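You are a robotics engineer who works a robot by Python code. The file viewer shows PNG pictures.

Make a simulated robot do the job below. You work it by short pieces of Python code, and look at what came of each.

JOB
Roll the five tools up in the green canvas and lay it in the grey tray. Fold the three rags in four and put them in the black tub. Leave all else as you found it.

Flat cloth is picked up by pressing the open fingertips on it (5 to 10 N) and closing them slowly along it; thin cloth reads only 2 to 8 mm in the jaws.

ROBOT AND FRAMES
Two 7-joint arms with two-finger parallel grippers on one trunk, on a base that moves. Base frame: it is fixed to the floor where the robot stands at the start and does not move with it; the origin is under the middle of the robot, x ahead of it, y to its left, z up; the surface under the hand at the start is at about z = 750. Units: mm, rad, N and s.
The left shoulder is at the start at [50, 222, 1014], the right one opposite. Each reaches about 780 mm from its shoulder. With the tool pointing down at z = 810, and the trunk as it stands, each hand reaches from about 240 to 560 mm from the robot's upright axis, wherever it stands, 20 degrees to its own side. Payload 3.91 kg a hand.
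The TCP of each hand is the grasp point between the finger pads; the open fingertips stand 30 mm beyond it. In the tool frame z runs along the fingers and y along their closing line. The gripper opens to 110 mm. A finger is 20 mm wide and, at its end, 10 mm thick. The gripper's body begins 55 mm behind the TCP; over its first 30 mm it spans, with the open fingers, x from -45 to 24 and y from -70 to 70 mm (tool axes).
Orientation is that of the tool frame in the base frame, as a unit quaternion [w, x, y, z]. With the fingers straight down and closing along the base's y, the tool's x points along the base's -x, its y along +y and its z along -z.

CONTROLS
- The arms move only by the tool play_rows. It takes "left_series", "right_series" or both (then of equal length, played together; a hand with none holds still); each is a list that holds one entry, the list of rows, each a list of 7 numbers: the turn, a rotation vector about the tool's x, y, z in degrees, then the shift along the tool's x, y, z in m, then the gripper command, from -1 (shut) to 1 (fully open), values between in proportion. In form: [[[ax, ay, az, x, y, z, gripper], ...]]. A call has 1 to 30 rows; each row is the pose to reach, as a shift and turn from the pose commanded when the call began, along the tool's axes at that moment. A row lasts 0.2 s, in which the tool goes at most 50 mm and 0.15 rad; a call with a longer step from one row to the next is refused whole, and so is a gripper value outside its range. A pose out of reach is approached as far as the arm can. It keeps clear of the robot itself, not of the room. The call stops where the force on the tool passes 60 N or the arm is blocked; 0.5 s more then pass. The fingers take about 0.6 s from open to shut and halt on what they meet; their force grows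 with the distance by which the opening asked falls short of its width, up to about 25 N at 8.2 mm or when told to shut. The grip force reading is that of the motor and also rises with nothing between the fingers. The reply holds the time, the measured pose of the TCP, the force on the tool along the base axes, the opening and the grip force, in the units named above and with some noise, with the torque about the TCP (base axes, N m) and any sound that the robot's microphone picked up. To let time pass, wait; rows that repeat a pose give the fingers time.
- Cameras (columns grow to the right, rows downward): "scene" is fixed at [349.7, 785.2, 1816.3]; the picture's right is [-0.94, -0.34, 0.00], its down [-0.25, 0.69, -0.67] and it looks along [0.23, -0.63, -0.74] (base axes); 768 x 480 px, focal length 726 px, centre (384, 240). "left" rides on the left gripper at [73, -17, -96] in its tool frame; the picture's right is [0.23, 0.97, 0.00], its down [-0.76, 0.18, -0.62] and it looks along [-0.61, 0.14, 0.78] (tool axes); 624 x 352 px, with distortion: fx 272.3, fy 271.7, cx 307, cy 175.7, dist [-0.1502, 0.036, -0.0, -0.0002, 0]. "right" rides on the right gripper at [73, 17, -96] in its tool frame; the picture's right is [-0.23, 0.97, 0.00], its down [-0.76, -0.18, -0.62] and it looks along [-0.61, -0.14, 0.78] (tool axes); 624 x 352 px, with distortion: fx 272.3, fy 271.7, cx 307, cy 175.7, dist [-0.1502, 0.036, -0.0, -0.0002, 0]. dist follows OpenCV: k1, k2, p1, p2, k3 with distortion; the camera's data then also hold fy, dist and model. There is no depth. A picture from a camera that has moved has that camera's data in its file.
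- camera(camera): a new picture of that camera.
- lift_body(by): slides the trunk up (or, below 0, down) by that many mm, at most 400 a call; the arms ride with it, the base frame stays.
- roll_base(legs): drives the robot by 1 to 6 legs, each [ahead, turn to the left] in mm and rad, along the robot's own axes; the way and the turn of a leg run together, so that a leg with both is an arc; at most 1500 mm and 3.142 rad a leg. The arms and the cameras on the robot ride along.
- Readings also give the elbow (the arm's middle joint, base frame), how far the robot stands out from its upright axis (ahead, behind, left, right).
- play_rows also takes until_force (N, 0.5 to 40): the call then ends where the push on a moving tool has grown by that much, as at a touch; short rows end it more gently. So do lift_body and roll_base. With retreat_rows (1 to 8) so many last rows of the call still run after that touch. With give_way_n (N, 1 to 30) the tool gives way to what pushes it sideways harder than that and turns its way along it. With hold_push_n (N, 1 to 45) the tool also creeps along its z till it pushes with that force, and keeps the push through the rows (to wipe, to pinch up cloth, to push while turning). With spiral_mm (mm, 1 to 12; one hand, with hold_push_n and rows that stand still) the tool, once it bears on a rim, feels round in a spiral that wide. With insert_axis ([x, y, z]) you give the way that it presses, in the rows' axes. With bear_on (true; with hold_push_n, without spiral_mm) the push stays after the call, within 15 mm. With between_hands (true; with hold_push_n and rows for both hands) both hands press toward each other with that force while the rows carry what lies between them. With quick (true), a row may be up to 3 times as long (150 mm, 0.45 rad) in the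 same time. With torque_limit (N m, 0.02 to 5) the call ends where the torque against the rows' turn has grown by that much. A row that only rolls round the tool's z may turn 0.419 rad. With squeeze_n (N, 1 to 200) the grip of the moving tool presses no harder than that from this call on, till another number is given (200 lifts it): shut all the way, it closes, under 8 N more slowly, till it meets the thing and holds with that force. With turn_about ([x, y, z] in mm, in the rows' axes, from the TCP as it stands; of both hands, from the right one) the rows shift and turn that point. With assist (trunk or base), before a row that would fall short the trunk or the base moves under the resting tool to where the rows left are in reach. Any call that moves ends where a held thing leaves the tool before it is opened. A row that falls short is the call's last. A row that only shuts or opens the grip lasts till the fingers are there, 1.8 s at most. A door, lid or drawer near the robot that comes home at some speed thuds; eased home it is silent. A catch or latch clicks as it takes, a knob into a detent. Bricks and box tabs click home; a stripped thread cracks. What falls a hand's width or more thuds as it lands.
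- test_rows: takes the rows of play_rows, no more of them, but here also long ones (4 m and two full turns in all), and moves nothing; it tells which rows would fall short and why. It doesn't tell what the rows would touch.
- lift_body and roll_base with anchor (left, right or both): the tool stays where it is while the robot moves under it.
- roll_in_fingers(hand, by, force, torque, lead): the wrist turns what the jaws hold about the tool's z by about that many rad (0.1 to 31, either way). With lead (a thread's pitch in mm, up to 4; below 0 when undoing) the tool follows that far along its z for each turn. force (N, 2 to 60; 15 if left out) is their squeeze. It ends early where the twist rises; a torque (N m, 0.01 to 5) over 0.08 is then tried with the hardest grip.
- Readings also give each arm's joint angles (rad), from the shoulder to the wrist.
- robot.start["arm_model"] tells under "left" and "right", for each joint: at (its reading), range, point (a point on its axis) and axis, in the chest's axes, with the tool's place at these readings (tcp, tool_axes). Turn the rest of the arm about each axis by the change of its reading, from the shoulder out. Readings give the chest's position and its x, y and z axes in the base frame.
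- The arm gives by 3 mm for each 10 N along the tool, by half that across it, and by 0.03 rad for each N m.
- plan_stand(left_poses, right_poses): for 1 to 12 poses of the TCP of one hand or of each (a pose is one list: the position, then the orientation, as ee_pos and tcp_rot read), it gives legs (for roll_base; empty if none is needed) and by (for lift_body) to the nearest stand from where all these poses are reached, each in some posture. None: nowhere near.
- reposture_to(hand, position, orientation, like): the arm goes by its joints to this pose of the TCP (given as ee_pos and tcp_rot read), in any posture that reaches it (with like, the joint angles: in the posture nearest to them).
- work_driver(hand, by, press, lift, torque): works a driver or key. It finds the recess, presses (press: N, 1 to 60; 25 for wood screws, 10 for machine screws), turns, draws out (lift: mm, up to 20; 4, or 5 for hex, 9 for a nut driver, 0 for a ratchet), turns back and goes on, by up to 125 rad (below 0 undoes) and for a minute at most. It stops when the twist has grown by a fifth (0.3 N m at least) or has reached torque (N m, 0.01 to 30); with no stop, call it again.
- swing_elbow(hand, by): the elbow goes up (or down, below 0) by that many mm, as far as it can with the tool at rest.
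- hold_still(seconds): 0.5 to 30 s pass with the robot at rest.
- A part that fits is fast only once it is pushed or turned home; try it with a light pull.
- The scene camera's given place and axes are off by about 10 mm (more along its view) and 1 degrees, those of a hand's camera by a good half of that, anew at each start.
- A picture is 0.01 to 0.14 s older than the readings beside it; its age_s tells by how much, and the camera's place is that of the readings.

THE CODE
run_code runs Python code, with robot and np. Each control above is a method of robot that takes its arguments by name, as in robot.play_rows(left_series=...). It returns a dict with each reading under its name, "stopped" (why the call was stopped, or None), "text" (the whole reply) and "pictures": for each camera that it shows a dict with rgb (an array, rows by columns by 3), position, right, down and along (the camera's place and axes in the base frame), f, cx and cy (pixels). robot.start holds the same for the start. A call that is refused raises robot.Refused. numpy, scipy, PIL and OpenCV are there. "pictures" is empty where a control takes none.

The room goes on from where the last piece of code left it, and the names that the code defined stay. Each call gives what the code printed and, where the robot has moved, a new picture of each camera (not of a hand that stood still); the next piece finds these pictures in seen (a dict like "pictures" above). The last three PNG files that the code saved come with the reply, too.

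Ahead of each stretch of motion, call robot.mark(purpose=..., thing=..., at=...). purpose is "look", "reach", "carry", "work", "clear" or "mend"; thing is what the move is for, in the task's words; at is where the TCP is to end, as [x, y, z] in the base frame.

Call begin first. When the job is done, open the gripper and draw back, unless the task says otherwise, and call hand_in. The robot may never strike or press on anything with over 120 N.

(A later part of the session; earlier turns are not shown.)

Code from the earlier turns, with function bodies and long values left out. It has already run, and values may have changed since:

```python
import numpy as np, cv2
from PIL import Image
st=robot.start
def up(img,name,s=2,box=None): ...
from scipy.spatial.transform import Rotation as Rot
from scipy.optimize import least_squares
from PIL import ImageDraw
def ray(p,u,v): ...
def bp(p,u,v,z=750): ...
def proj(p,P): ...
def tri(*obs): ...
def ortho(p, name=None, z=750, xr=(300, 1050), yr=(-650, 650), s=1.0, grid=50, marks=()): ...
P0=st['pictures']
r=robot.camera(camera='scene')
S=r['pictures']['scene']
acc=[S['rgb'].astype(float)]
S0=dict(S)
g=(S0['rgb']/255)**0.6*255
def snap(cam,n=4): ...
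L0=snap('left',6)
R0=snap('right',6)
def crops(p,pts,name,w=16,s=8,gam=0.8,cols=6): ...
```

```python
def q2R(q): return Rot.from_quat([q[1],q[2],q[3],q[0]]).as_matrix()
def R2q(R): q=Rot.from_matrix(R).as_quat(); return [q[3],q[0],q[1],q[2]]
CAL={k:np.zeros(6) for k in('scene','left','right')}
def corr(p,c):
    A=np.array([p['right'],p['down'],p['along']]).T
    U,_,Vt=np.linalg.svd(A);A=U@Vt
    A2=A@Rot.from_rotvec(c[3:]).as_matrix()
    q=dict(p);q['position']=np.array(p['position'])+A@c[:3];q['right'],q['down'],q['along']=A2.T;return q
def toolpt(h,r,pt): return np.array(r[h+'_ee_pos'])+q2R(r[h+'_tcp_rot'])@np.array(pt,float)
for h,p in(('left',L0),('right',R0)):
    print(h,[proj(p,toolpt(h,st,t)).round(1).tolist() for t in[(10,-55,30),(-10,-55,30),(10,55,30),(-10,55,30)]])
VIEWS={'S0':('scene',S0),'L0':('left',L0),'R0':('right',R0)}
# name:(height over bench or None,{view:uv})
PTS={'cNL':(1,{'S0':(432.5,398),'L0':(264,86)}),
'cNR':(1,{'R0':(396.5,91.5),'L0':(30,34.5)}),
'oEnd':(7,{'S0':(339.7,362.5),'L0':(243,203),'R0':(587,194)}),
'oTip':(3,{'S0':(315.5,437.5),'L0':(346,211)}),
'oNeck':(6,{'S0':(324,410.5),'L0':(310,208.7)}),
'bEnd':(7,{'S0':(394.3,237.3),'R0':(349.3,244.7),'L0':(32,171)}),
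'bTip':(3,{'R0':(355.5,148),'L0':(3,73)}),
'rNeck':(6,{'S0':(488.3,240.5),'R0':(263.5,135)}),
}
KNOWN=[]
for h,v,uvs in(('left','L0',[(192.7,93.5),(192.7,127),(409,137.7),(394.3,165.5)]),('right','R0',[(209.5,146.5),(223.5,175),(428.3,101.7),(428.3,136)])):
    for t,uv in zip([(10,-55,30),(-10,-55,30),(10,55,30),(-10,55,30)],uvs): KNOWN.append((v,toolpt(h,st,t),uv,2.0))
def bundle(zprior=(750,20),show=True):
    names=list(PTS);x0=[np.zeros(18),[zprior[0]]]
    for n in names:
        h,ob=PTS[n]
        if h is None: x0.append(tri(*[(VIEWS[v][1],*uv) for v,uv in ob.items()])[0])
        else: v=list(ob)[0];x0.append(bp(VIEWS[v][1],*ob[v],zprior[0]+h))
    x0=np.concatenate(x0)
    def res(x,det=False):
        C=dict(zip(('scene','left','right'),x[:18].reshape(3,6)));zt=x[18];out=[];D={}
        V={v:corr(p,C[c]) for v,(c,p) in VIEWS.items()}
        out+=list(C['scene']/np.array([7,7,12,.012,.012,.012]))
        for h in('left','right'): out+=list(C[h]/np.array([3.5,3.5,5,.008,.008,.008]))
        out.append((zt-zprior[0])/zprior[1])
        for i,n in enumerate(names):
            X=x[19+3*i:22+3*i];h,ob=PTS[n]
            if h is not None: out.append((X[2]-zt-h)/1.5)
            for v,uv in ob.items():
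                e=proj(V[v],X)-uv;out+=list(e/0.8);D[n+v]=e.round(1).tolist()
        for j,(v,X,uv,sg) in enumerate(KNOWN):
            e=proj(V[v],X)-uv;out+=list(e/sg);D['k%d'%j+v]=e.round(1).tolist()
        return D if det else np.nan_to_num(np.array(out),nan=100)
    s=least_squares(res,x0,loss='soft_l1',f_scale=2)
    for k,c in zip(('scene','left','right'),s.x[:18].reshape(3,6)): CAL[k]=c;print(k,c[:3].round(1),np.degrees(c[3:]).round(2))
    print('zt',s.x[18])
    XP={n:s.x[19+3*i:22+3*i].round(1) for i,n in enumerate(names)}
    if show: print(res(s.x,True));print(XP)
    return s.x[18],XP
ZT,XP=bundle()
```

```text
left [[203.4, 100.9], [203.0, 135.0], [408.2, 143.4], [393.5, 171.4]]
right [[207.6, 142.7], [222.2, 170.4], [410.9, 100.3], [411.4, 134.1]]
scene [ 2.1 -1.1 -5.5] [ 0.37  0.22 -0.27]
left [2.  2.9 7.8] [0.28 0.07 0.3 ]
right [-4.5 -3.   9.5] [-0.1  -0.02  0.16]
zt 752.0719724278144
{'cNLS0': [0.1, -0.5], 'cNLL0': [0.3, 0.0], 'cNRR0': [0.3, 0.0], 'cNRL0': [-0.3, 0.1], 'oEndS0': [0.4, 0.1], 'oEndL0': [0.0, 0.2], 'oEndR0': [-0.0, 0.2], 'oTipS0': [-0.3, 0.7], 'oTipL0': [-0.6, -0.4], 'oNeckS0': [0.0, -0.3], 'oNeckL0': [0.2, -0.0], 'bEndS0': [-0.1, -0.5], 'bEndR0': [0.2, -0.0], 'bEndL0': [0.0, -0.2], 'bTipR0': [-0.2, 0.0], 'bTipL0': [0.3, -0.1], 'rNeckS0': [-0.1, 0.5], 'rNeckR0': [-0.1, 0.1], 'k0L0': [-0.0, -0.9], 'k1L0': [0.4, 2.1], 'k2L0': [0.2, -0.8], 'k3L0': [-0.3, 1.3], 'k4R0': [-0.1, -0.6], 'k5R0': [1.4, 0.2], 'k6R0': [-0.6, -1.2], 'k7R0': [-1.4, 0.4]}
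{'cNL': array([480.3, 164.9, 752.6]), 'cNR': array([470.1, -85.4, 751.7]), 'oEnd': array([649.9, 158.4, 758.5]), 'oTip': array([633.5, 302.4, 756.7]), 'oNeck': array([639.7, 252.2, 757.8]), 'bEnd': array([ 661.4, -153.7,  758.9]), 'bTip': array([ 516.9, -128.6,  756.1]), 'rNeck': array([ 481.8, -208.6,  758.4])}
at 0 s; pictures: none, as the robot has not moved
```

```python
from scipy.spatial.transform import Slerp
LAST=dict(st)
CMD={h:(np.array(st[h+'_ee_pos'],float),q2R(st[h+'_tcp_rot'])) for h in('left','right')}
GRIP={'left':110.,'right':110.}
R_DOWN=np.diag([-1.,1,-1])
def Rz(d): return Rot.from_euler('z',d,degrees=True).as_matrix()
def Ry(d): return Rot.from_euler('y',d,degrees=True).as_matrix()
def Rx(d): return Rot.from_euler('x',d,degrees=True).as_matrix()
def ori(yaw=0,pitch=0,side=0):
    # yaw about vertical; pitch>0: fingers point ahead (+x); side>0: fingers point to +y
    return Rx(side)@Ry(-pitch)@Rz(yaw)@R_DOWN
def meas(h,r=None):
    r=r or LAST; return np.array(r[h+'_ee_pos'],float),q2R(r[h+'_tcp_rot'])
def brief(r):
    s='t=%.1f stopped=%s base=%s'%(r['t'],r['stopped'],r.get('robot x, y, heading'))
    for h in('left','right'):
        if h+'_ee_pos' in r:
            s+='\n %s p=%s F=%s w=%s ff=%s el=%s q=%s'%(h,r[h+'_ee_pos'],r[h+'_contact_force'],r[h+'_width'],r[h+'_finger_force'],r[h+'_elbow'],np.round(r[h+'_joint angles'],2).tolist())
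    print(s)
def upd(r,sync=()):
    LAST.update({k:v for k,v in r.items() if k!='pictures'})
    for h in sync: CMD[h]=meas(h)
def torow(h,p,R,w,base=None):
    p0,R0_=base or CMD[h]
    return [*np.degrees(Rot.from_matrix(R0_.T@R).as_rotvec()).tolist(),*(R0_.T@(np.array(p,float)-p0)/1000).tolist(),float(np.clip(w/55-1,-1,1))]
def seg(a,b,n):
    (p0,R0_,w0),(p1,R1,w1)=a,b
    rv=Rot.from_matrix(R0_.T@R1).as_rotvec()
    return [(p0+(p1-p0)*t,R0_@Rot.from_rotvec(rv*t).as_matrix(),w0+(w1-w0)*t) for t in (np.arange(n)+1)/n]
def cur(h): return (CMD[h][0].copy(),CMD[h][1].copy(),GRIP[h])
def path(h,wps,v=40,a=0.13,start=None):
    # wps: (p,R,w[,n or speed dict]); None keeps the value
    c=start or cur(h);out=[]
    for wp in wps:
        p=c[0] if wp[0] is None else np.array(wp[0],float);R=c[1] if wp[1] is None else wp[1];w=c[2] if wp[2] is None else wp[2]
        n=max(1,int(np.ceil(np.linalg.norm(p-c[0])/v-1e-6)),int(np.ceil(Rot.from_matrix(c[1].T@R).magnitude()/a-1e-6)))
        if len(wp)>3: n=max(n,wp[3])
        out+=seg(c,(p,R,w),n);c=(p,R,w)
    return out
def pad(L,n): return L+[L[-1]]*(n-len(L))
def play(left=None,right=None,quiet=False,**kw):
    D={h:L for h,L in(('left',left),('right',right)) if L}
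    n=max(len(L) for L in D.values());D={h:pad(L,n) for h,L in D.items()}
    k=int(np.ceil(n/30));sz=int(np.ceil(n/k))
    for i in range(0,n,sz):
        args={h+'_series':[[torow(h,*s) for s in L[i:i+sz]]] for h,L in D.items()}
        r=robot.play_rows(**args,**kw);upd(r)
        for h,L in D.items():
            e=L[i:i+sz][-1];GRIP[h]=e[2];CMD[h]=(e[0].copy(),e[1].copy())
            if r['stopped'] or 'hold_push_n' in kw or np.linalg.norm(meas(h)[0]-e[0])>8: CMD[h]=meas(h)
        if r['stopped']: break
    if not quiet: brief(r)
    extra=[l for l in r['text'].split('\n') if not any(l.startswith(x) for x in('t:','left_','right_','trunk travel','robot x','stands out','chest '))]
    if extra: print('TEXT:',extra)
    return r
def test(left=None,right=None):
    D={h:L for h,L in(('left',left),('right',right)) if L}
    n=max(len(L) for L in D.values());D={h:pad(L,n) for h,L in D.items()}
    idx=np.unique(np.linspace(0,n-1,min(n,30)).round().astype(int))
    r=robot.test_rows(**{h+'_series':[[torow(h,*L[i]) for i in idx]] for h,L in D.items()})
    print(r['text']);return r
AM=st['arm_model']
def fk(h,q,chest=None):
    m=AM[h];T=np.eye(4);pts=[]
    for i in range(7):
        a=np.array(m['axis'][i]);a=a/np.linalg.norm(a);p=np.array(m['point'][i]);pts.append(T[:3,:3]@p+T[:3,3])
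        R=Rot.from_rotvec(a*(q[i]-m['at'][i])).as_matrix();A=np.eye(4);A[:3,:3]=R;A[:3,3]=p-R@p;T=T@A
    c,Rc=chest or (np.array(LAST['chest position']),np.array(LAST['chest axes']).T)
    U,_,Vt=np.linalg.svd(np.array(m['tool_axes']).T)
    return c+Rc@(T[:3,:3]@np.array(m['tcp'])+T[:3,3]),Rc@T[:3,:3]@U@Vt,[c+Rc@p for p in pts]
L=path('left',[([440,199,950],ori(0,55),110)])
r=test(left=L);print(r.keys())
ortho(corr(L0,CAL['left']),'a.png',z=752,xr=(100,1100),yr=(100,1300))
print('bench corner R',bp(corr(R0,CAL['right']),44.5,145,752), 'bench corner L',bp(corr(L0,CAL['left']),490.5,126,752))
Sc=corr(S0,CAL['scene'])
print([bp(Sc,*uv,0).round() for uv in[(540,369.5),(583,383)]], bp(corr(R0,CAL['right']),220,55,0),bp(corr(R0,CAL['right']),237,85,0))
```

```text
every row is in reach
dict_keys(['stopped', 'text', 'every row is in reach', 'pictures'])
bench corner R [ 434.3254979  -448.91536835  752.        ] bench corner L [462.42130578 435.67909875 752.        ]
[array([ 306., -472.,    0.]), array([ 180., -470.,    0.])] [ 530.93747077 -488.86643353    0.        ] [ 650.14447967 -470.31271625    0.        ]
at 0 s; pictures: scene, a.png
```

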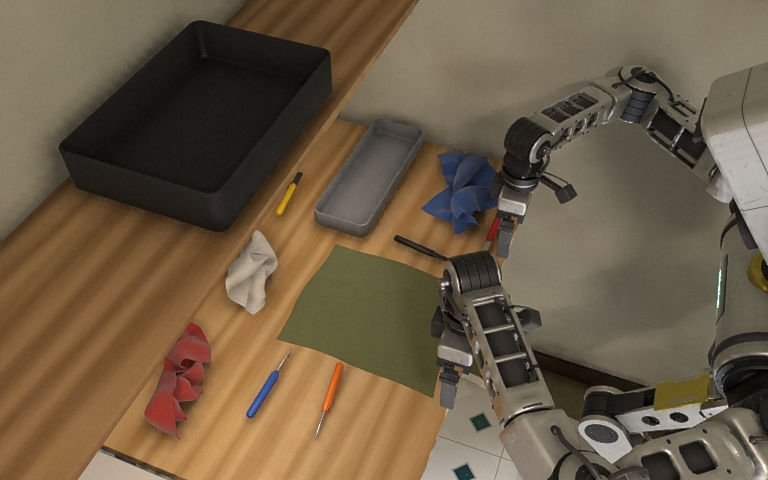

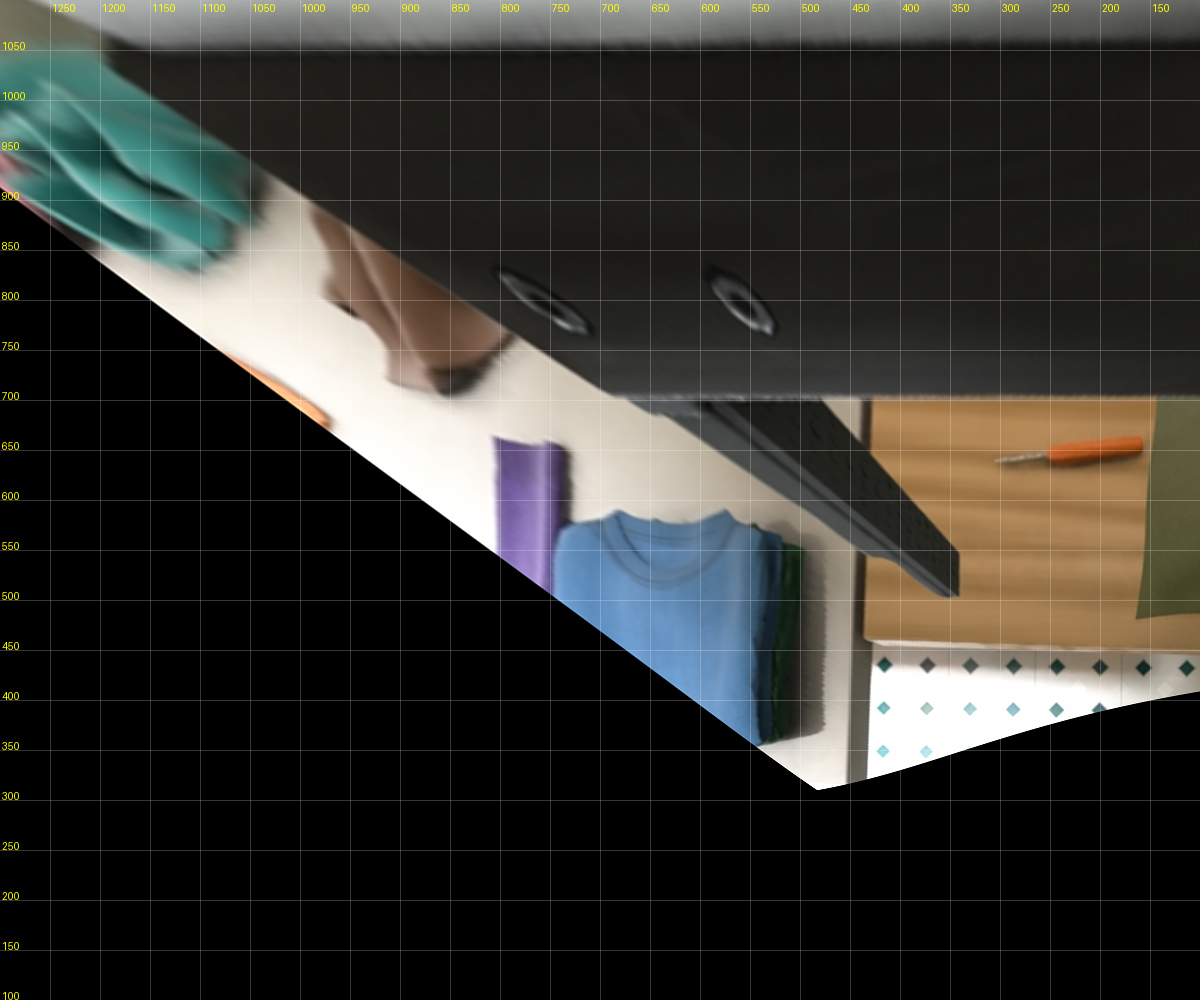

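```python
L=path('left',[([500,235,965],ori(-90,55),110)])
r=test(left=L)
if 'every row' in r['text']:
    robot.mark(purpose='look',thing='shelf with the black tub',at=[500,235,965])
    r=play(left=L)
    L1=snap('left',4);up(L1['rgb'],'a.png',2.4)
```

```text
every row is in reach
t=3.4 stopped=None base=[3.1, -1.3, -0.0]
 left p=[500.0, 235.3, 964.8] F=[3.8, -5.3, 4.5] w=110.0 ff=0.1 el=[190.0, 479.0, 1069.0] q=[1.98, 1.1, -1.81, 2.2, 0.89, -1.17, -0.3]
 right p=[439.7, -152.8, 887.0] F=[0.0, 0.2, -0.2] w=110.0 ff=0.0 el=[290.0, -397.0, 1038.0] q=[1.67, 0.7, -1.49, 1.78, -1.47, 1.7, -2.05]
TEXT: ["left joints allow a turn about the tool's z of: [2.967, -3.491]"]
at 3 s; pictures: scene, left, a.png
```

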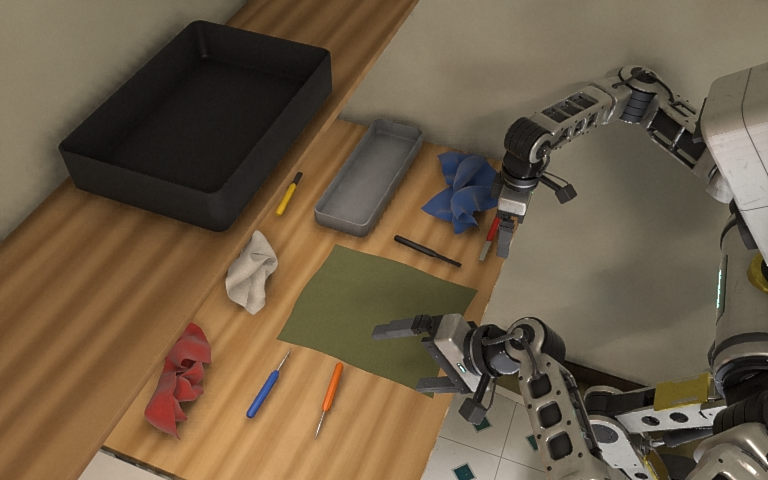

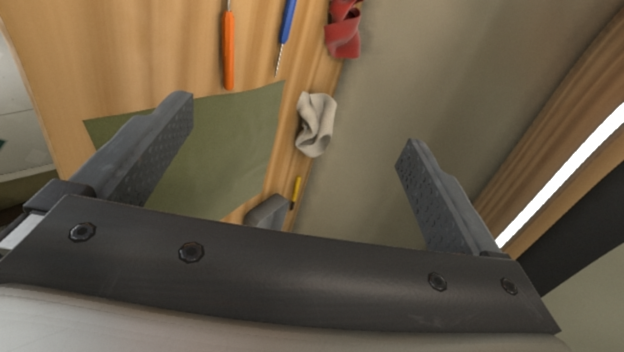

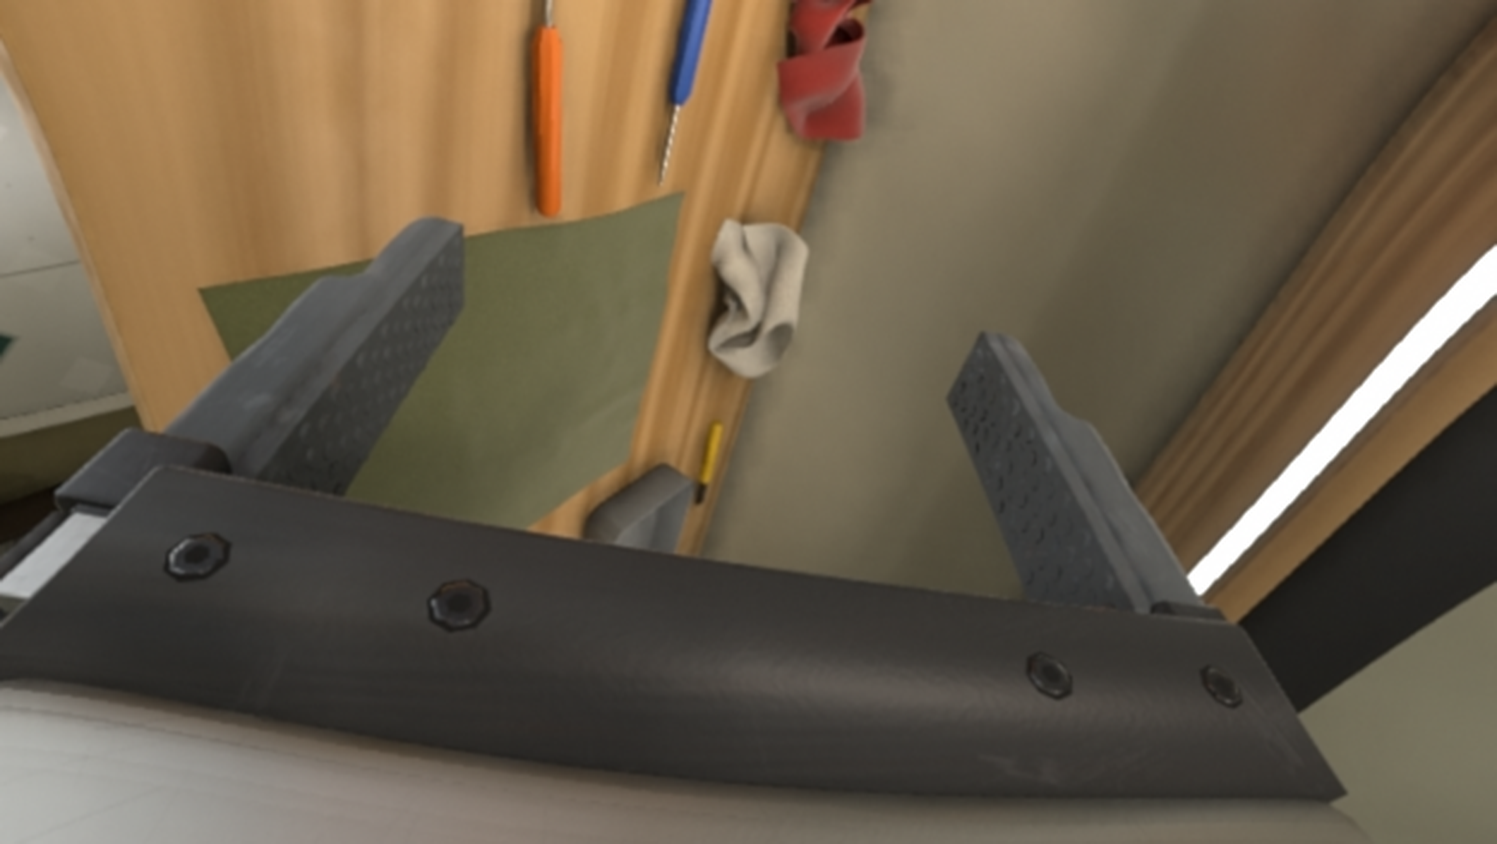

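```python
S1=snap('scene',6)
crops(L1,[(83,120),(284.5,80),(262,193),(228.5,89.5),(228.5,11),(275,76),(282,43.5),(298.5,176.5),(291,209),(326,26),(600,172),(600,140)],'a.png')
crops(S1,[(477,289),(461,265),(481.5,260),(276.5,338.5),(335.5,244.3),(290.5,349),(277,370.5),(249,417),(278.5,215),(300.5,172.5),(295,183),(432,256)],'b.png')
```

```text
at 3 s; pictures: a.png, b.png
```

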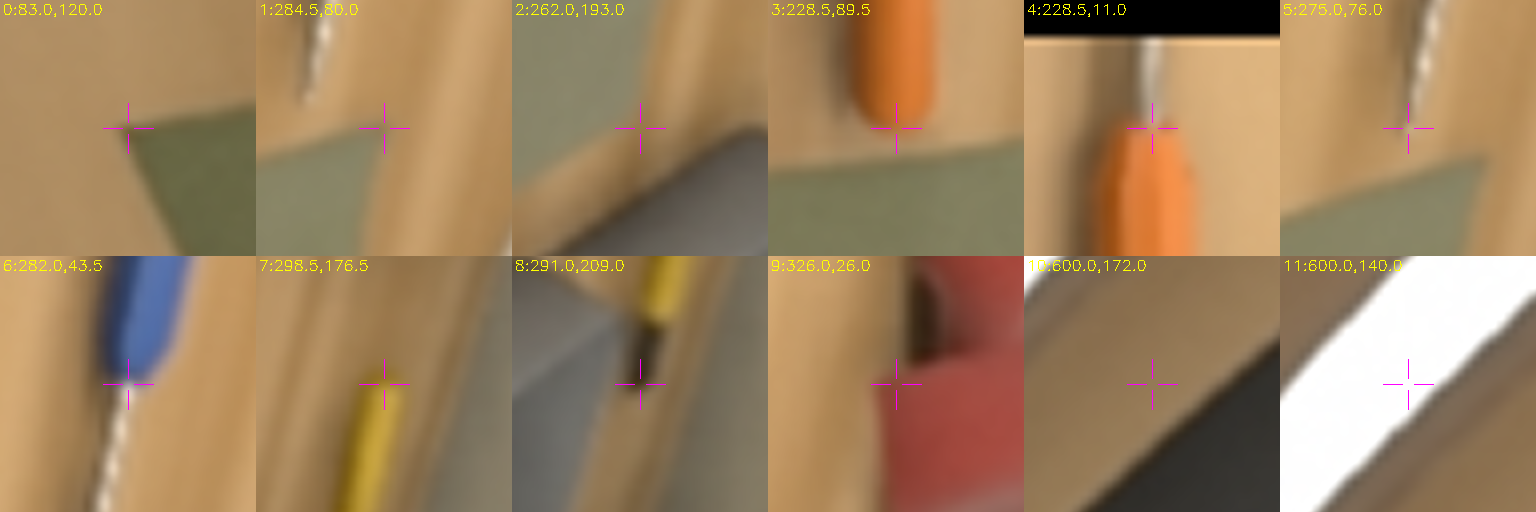

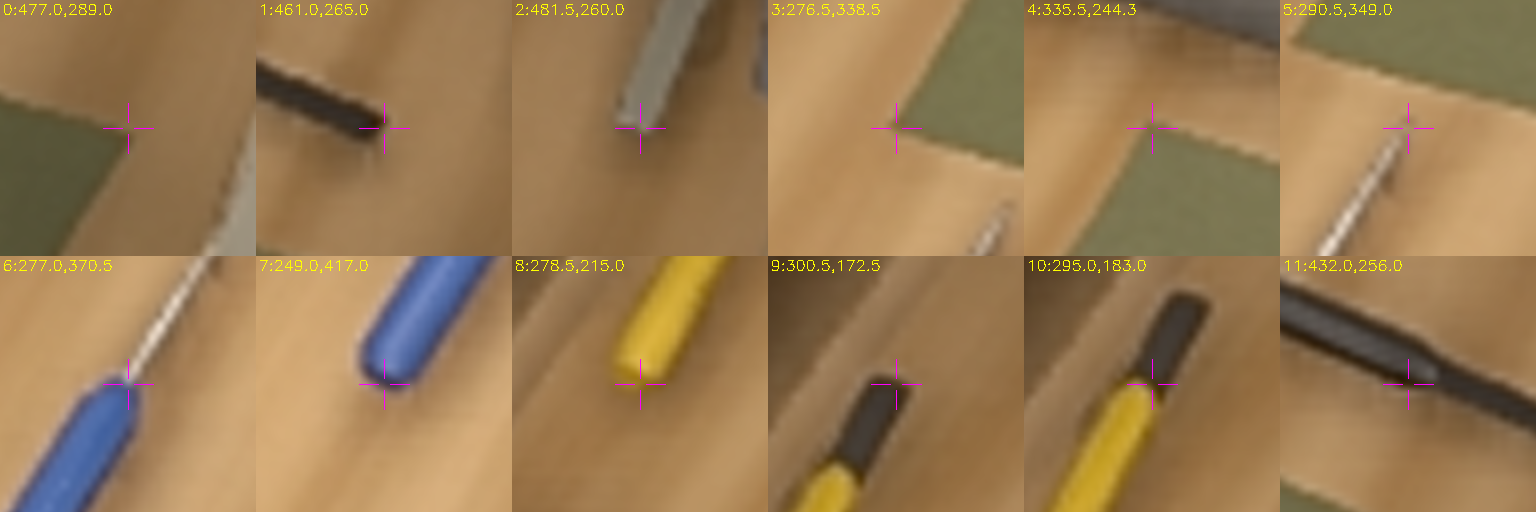

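```python
VIEWS['L1']=('left',L1);VIEWS['S1']=('scene',S1)
PTS['cNL'][1]['L1']=(81.7,119.7);PTS['cNR'][1]['S1']=(477.5,289.5);PTS['bTip'][1]['S1']=(460.5,265.3)
PTS['oEnd'][1]['L1']=(228.3,89.5);PTS['oNeck'][1]['L1']=(228.3,10.3)
PTS.update({'cFL':(1,{'S1':(276,338.7),'L1':(285,79.3)}),'cFR':(1,{'S1':(335,244),'L1':(261.3,193)}),
'uTip':(4,{'S1':(290.5,348.5),'L1':(275,76)}),'uNeck':(6,{'S1':(276.7,370.3),'L1':(282,43.3)}),'uEnd':(7,{'S1':(249,416)}),
'yEnd':(7,{'S1':(278.5,214),'L1':(298.3,176)}),'yTip':(4,{'S1':(300.2,172),'L1':(290.7,209.5)}),'yNeck':(6,{'S1':(294.5,183),'L1':(292.7,201.5)}),
'rTip':(4,{'S1':(480.7,259.7),'R0':(321,124.7)}),'rEnd':(7,{'R0':(173.5,152.5)})})
ZT,XP=bundle()
Sc=corr(S1,CAL['scene']);Lc=corr(L1,CAL['left'])
print('wall/bench',[bp(Lc,u/2.4,v/2.4,ZT).round() for u,v in[(700,550),(750,390),(815,170),(868,10)]])
def plane(p,a,b):
    o,d1=ray(p,*a);_,d2=ray(p,*b);n=np.cross(d1,d2);return o,n/np.linalg.norm(n)
def hit(p,uv,pl):
    o,d=ray(p,*uv);return o+d*((pl[0]-o)@pl[1])/(d@pl[1])
plS=plane(Sc,(415,0),(65,478))
print('front top edge',[hit(Lc,uv,plS).round() for uv in[(516,261),(603,177),(623,160)]])
plB=plane(Sc,(250,0),(0,240))
print('back edge (underside ray)',[hit(Lc,(u/2.4,v/2.4),plB).round() for u,v in[(1135,487),(1300,255),(1490,20)]])
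plR=plane(Sc,(331,53),(216,193))
print('tub front rim',[hit(Lc,(u/2.4,v/2.4),plR).round() for u,v in[(1300,712),(1490,583)]])
up((L1['rgb']/255)**.7*255,'a.png',6,(450,0,624,320))
ortho(Sc,'b.png',z=ZT,xr=(400,1000),yr=(-500,500),s=1.5)
```

```text
scene [ 1.3 -2.9 -9.1] [ 0.32  0.17 -0.09]
left [1.7 2.3 7.3] [-0.1   0.16  0.27]
right [-4.3 -3.5  9.7] [-0.39 -0.12  0.28]
zt 751.7226940856849
{'cNLS0': [0.2, -0.4], 'cNLL0': [0.6, 0.6], 'cNLL1': [-0.2, 0.5], 'cNRR0': [0.3, 0.3], 'cNRL0': [-0.3, -0.0], 'cNRS1': [0.3, 0.2], 'oEndS0': [0.6, -0.0], 'oEndL0': [-0.0, 0.1], 'oEndR0': [-0.1, 0.2], 'oEndL1': [0.1, -0.3], 'oTipS0': [-0.3, 0.8], 'oTipL0': [-0.7, -0.4], 'oNeckS0': [-0.1, -0.3], 'oNeckL0': [0.2, 0.2], 'oNeckL1': [-0.3, 0.0], 'bEndS0': [-0.1, -0.8], 'bEndR0': [0.2, -0.0], 'bEndL0': [0.2, -0.4], 'bTipR0': [-0.2, 0.2], 'bTipL0': [0.2, -0.3], 'bTipS1': [-0.1, 0.1], 'rNeckS0': [0.2, 0.3], 'rNeckR0': [-0.0, 0.2], 'cFLS1': [0.0, -0.1], 'cFLL1': [-0.0, -0.1], 'cFRS1': [0.7, -0.4], 'cFRL1': [0.2, -0.9], 'uTipS1': [-0.3, -0.2], 'uTipL1': [-0.4, -0.1], 'uNeckS1': [-0.0, -0.0], 'uNeckL1': [-0.1, -0.0], 'uEndS1': [-0.0, -0.0], 'yEndS1': [-0.3, 0.4], 'yEndL1': [0.1, 0.7], 'yTipS1': [-0.1, 0.2], 'yTipL1': [0.1, 0.3], 'yNeckS1': [-0.0, 0.1], 'yNeckL1': [0.2, 0.3], 'rTipS1': [-0.4, 0.1], 'rTipR0': [-0.1, -0.2], 'rEndR0': [-0.0, -0.0], 'k0L0': [0.5, -1.2], 'k1L0': [0.9, 1.6], 'k2L0': [0.1, -1.2], 'k3L0': [-0.5, 0.8], 'k4R0': [-0.3, -0.7], 'k5R0': [1.3, 0.0], 'k6R0': [-0.4, -1.8], 'k7R0': [-1.3, -0.2]}
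{'cNL': array([482.6, 165.5, 751.3]), 'cNR': array([471.5, -85.5, 751.2]), 'oEnd': array([652.4, 158.6, 758.4]), 'oTip': array([636.5, 303.7, 756.5]), 'oNeck': array([643. , 253.2, 757.7]), 'bEnd': array([ 663.8, -154.5,  758.7]), 'bTip': array([ 518.4, -128.9,  755.7]), 'rNeck': array([ 483. , -209. ,  757.7]), 'cFL': array([781. , 148.1, 752.8]), 'cFR': array([ 769.2, -101.2,  752.6]), 'uTip': array([747. , 160.4, 756.3]), 'uNeck': array([749.3, 210.3, 757.8]), 'uEnd': array([753.3, 305.3, 758.7]), 'yEnd': array([ 909.7, -131. ,  758.5]), 'yTip': array([ 922.8, -268.2,  755.6]), 'yNeck': array([ 918.5, -229.9,  757.5]), 'rTip': array([ 485.6, -155.8,  756.2]), 'rEnd': array([ 478.6, -301.8,  758.7])}
wall/bench [array([ 975., -407.,  752.]), array([ 985., -125.,  752.]), array([985., 136., 752.]), array([997., 279., 752.])]
front top edge [array([ 719.,  105., 1159.]), array([ 724.,  231., 1157.]), array([ 725.,  251., 1157.])]
back edge (underside ray) [array([1005.,   -9., 1144.]), array([1017.,  227., 1141.]), array([1021.,  386., 1143.])]
tub front rim [array([ 740.,   64., 1226.]), array([ 744.,  174., 1227.])]
at 3 s; pictures: a.png, b.png
```

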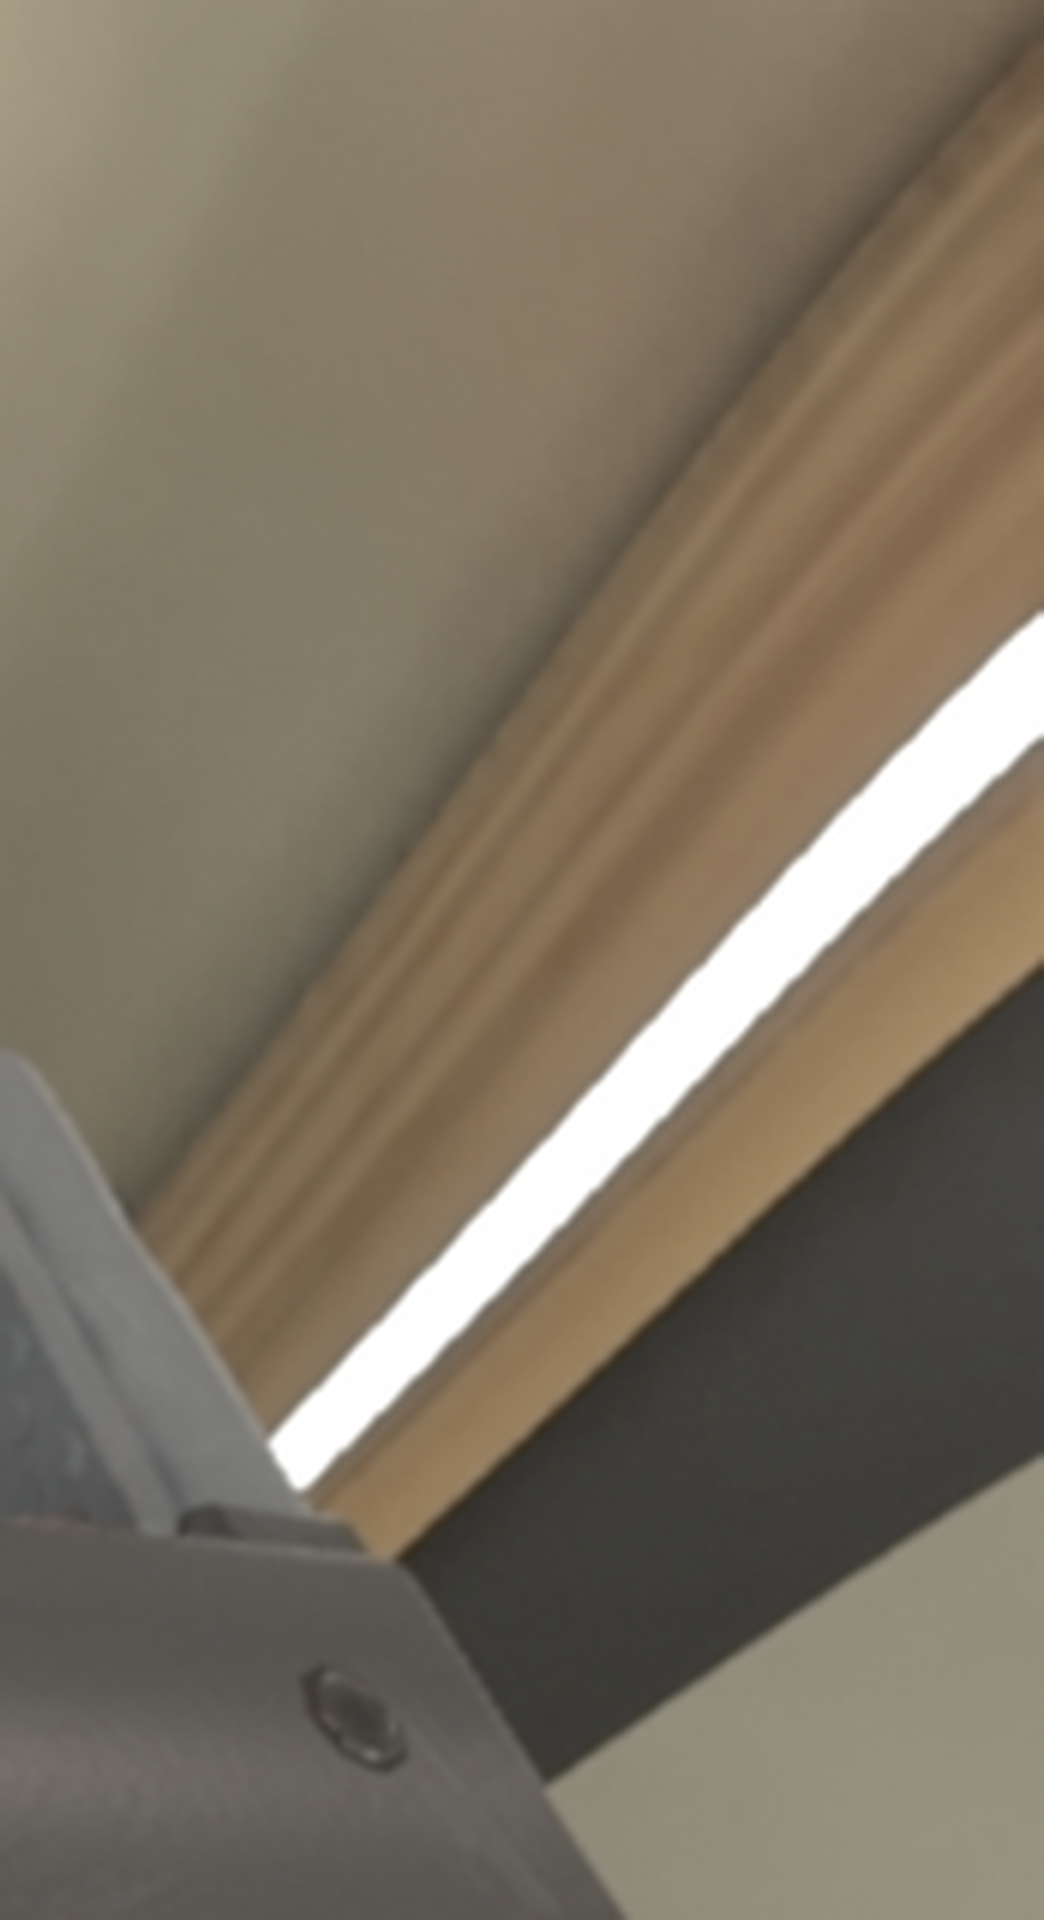

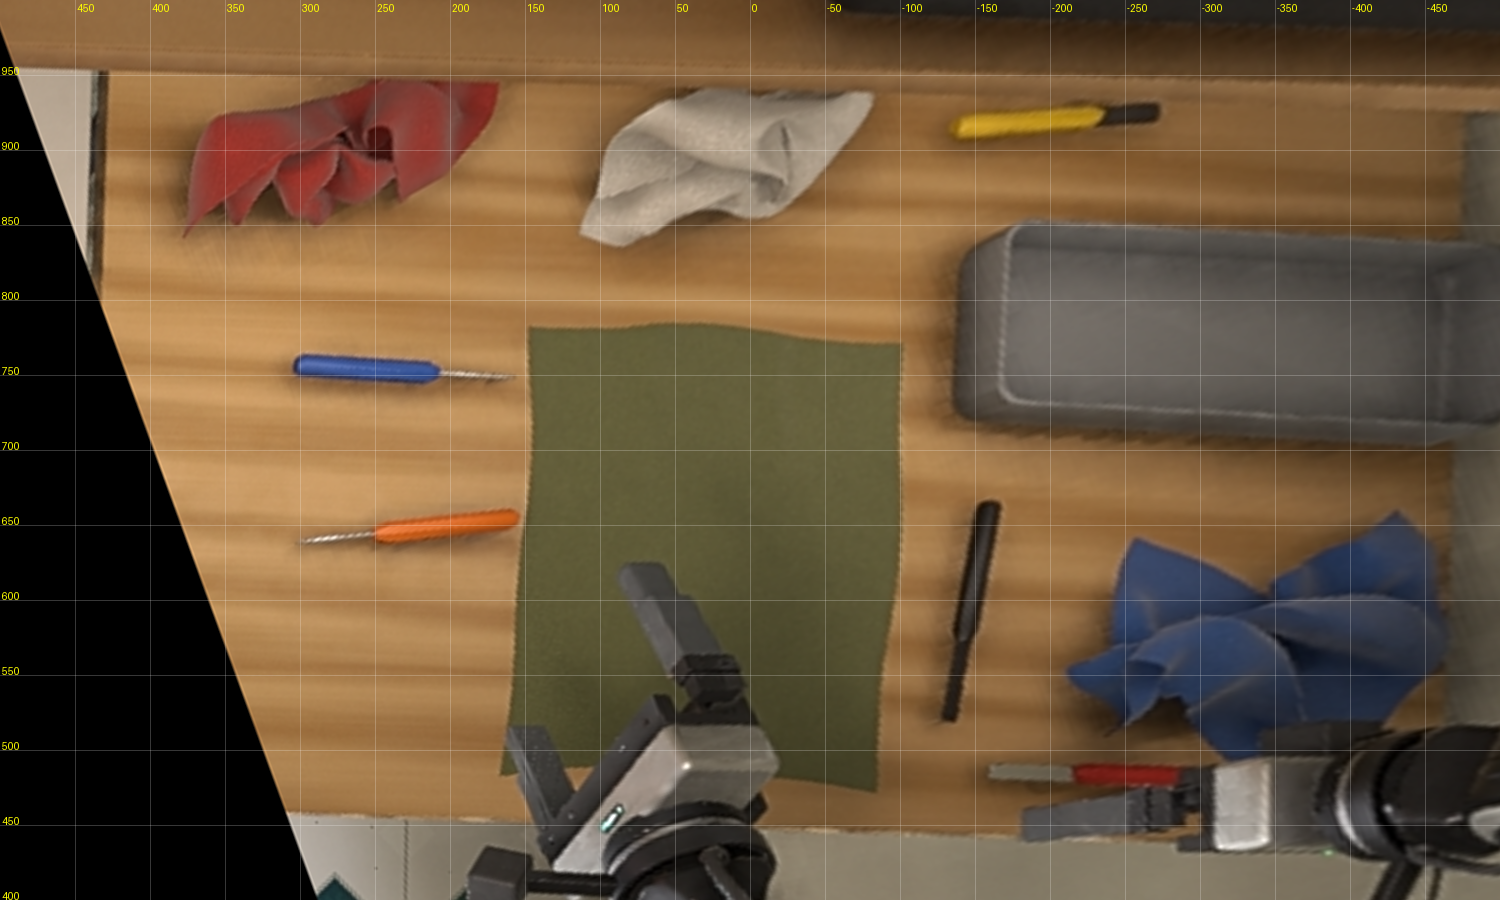

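```python
ZT=751.7
def base(): return np.array(LAST['robot x, y, heading'],float)
def drive(legs,**kw):
    r=robot.roll_base(legs=legs,**kw);upd(r,('left','right'));brief(r);print(r['stands out'],r['chest position']);return r
robot.mark(purpose='reach',thing='tools on the bench',at=[647,205,860])
r=drive([[147,0.756]])
```

```text
t=6.0 stopped=None base=[137.7, 51.4, 0.751]
 left p=[341.1, 567.5, 965.0] F=[5.7, -0.2, 4.8] w=110.0 ff=0.1 el=[-52.0, 534.0, 1070.0] q=[1.98, 1.1, -1.81, 2.2, 0.89, -1.17, -0.3]
 right p=[562.4, 243.8, 886.7] F=[0.1, 1.4, 1.0] w=110.0 ff=0.0 el=[621.0, -37.0, 1038.0] q=[1.67, 0.69, -1.49, 1.77, -1.47, 1.7, -2.05]
[560.0, 290.0, 540.0, 460.0] [137.1, 54.2, 1013.2]
at 6 s; pictures: scene, right, left
```

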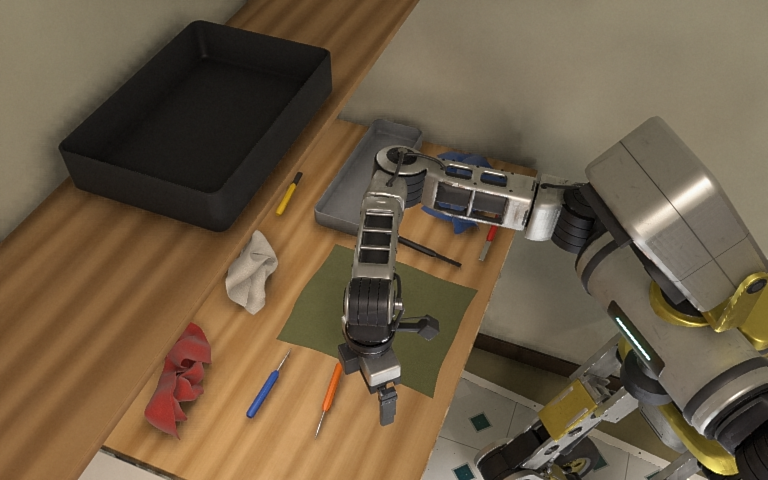

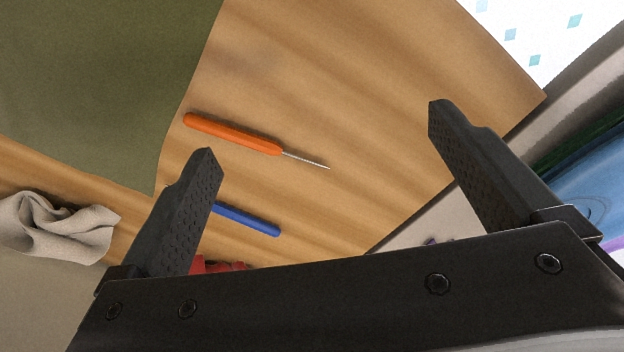

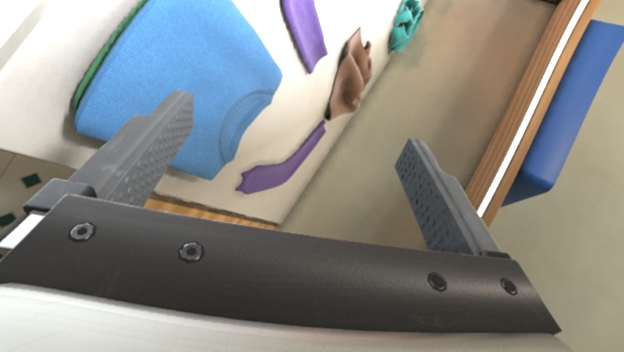

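```python
R1=seen['right'];VIEWS['R1']=('right',R1)
b=base();bf=np.array([271.3,104.1])
def ride(p,R):
    Rb=Rz(np.degrees(b[2]));q=Rb@np.array([p[0]-bf[0],p[1]-bf[1],0]);return np.array([b[0]+q[0],b[1]+q[1],p[2]]),Rb@R
pl,Rl=ride([645,223,850],ori(-83.7));pr,Rr=ride([600,-143,850],ori(-10))
L=path('left',[(pl,Rl,50)]);Rr_=path('right',[(pr,Rr,50,len(L))])
r=test(left=L,right=Rr_)
if 'every row' in r['text']:
    robot.mark(purpose='reach',thing='orange screwdriver and black file',at=[645,223,850])
    r=play(left=L,right=Rr_)
    if not r['stopped']: r=drive([[147,-0.751]])
```

```text
every row is in reach
t=8.0 stopped=None base=[137.9, 51.6, 0.751]
 left p=[329.5, 393.5, 850.2] F=[0.0, 2.1, -0.6] w=50.0 ff=0.1 el=[81.0, 537.0, 1071.0] q=[1.82, 0.66, -1.76, 2.04, 1.74, -1.45, -0.12]
 right p=[546.6, 95.3, 850.3] F=[-0.1, 1.1, 1.1] w=50.0 ff=0.0 el=[601.0, -188.0, 1017.0] q=[1.58, 1.22, -1.48, 2.29, -1.5, 1.64, -1.89]
TEXT: ["left joints allow a turn about the tool's z of: [2.793, -3.142]", "right joints allow a turn about the tool's z of: [4.887, -1.047]"]
t=10.4 stopped=None base=[270.7, 112.7, 0.003]
 left p=[644.0, 222.9, 850.1] F=[0.2, 0.8, -1.1] w=50.0 ff=0.1 el=[561.0, 498.0, 1071.0] q=[1.82, 0.66, -1.76, 2.04, 1.73, -1.45, -0.12]
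 right p=[597.6, -142.2, 850.7] F=[0.6, 0.5, 1.3] w=50.0 ff=0.1 el=[446.0, -386.0, 1017.0] q=[1.59, 1.21, -1.48, 2.29, -1.5, 1.65, -1.88]
[430.0, 290.0, 450.0, 550.0] [271.4, 107.6, 1013.5]
at 10 s; pictures: scene, right, left
```

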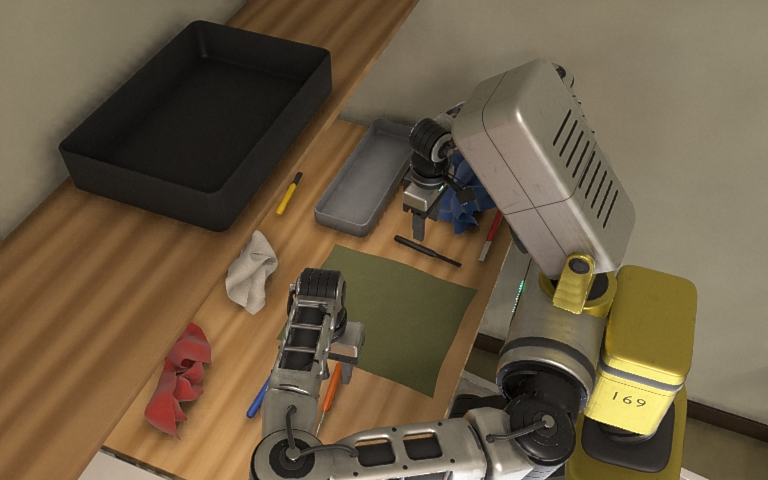

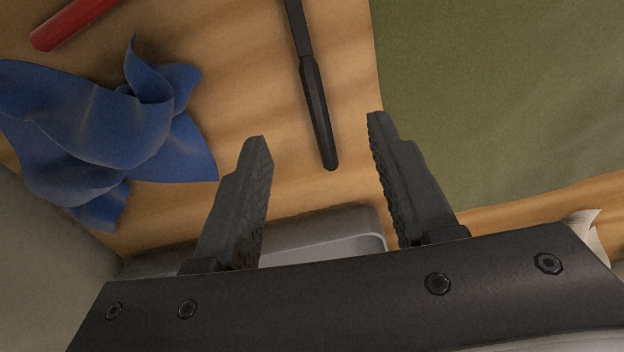

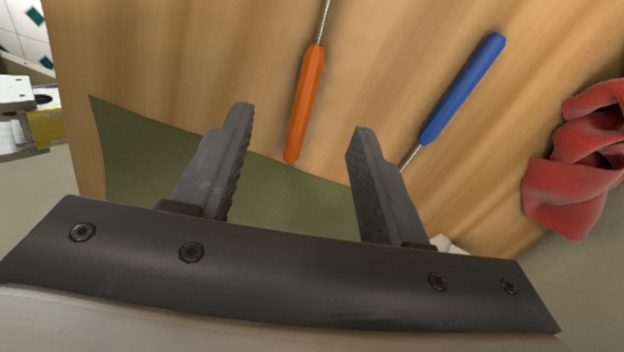

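```python
L2=snap('left',3);R2=snap('right',3)
def C(p,h): return corr(p,CAL[h])
pl=[proj(C(L2,'left'),XP[n]) for n in('oEnd','oNeck','uEnd','uNeck','cNL')]
pr=[proj(C(R2,'right'),XP[n]) for n in('bEnd','rEnd')]
p1=[proj(C(R1,'right'),XP[n]) for n in('oEnd','oNeck','oTip','uEnd','cFL')]
crops(L2,pl,'a.png',cols=5);crops(R2,pr,'b.png',cols=2);crops(R1,p1,'c.png',cols=5)
```

```text
at 10 s; pictures: a.png, b.png, c.png
```

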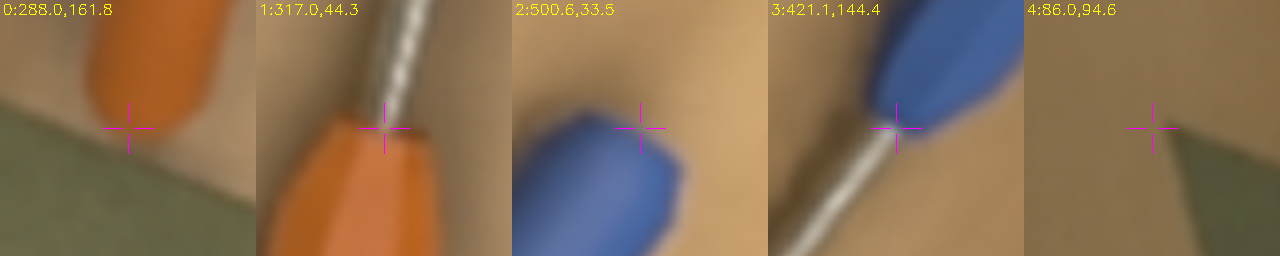

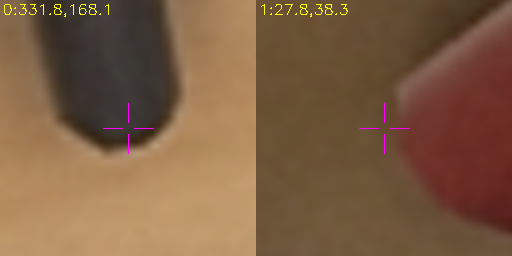

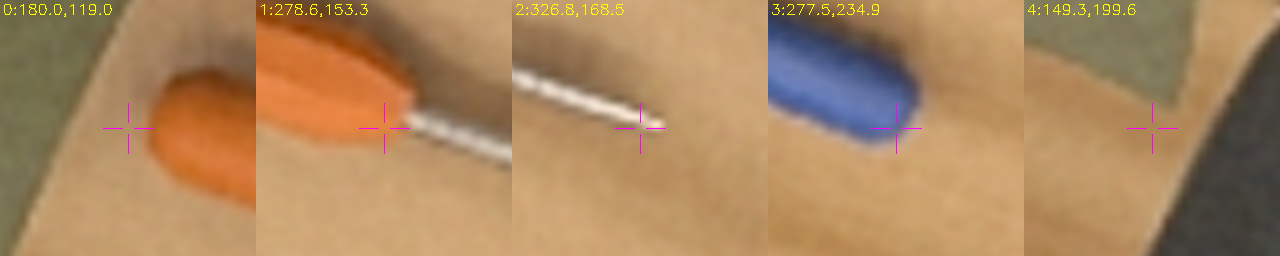

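```python
robot.mark(purpose='reach',thing='orange screwdriver and black file',at=[645.5,224,785])
L=path('left',[([645.5,224,800],ori(-83.7),40),([645.5,224,785],None,40,2)])
R=path('right',[([601,-143,800],ori(-10),40),([601,-143,785],None,40,2)])
r=play(left=L,right=R)
r=play(left=path('left',[(None,None,0)]),right=path('right',[(None,None,0)]))
```

```text
t=11.7 stopped=None base=[270.9, 112.7, 0.003]
 left p=[645.4, 224.2, 784.9] F=[0.0, 0.2, 1.8] w=40.0 ff=0.1 el=[568.0, 496.0, 1037.0] q=[1.69, 0.65, -1.84, 2.03, 1.57, -1.35, -0.1]
 right p=[601.2, -143.6, 784.3] F=[0.8, -0.2, 1.0] w=40.0 ff=0.1 el=[445.0, -386.0, 996.0] q=[1.43, 1.21, -1.57, 2.27, -1.69, 1.5, -1.9]
TEXT: ["left joints allow a turn about the tool's z of: [2.793, -2.967]", "right joints allow a turn about the tool's z of: [4.887, -1.047]"]
t=12.2 stopped=None base=[270.9, 112.7, 0.003]
 left p=[645.4, 224.4, 784.7] F=[0.0, 0.3, 2.0] w=12.2 ff=24.6 el=[568.0, 496.0, 1037.0] q=[1.69, 0.65, -1.84, 2.03, 1.57, -1.35, -0.1]
 right p=[601.3, -143.3, 785.2] F=[0.9, 0.3, 2.5] w=12.2 ff=25.3 el=[446.0, -386.0, 996.0] q=[1.43, 1.21, -1.57, 2.27, -1.69, 1.51, -1.9]
TEXT: ["left joints allow a turn about the tool's z of: [2.793, -2.967]", "right joints allow a turn about the tool's z of: [4.887, -1.047]"]
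at 12 s; pictures: scene, right, left
```

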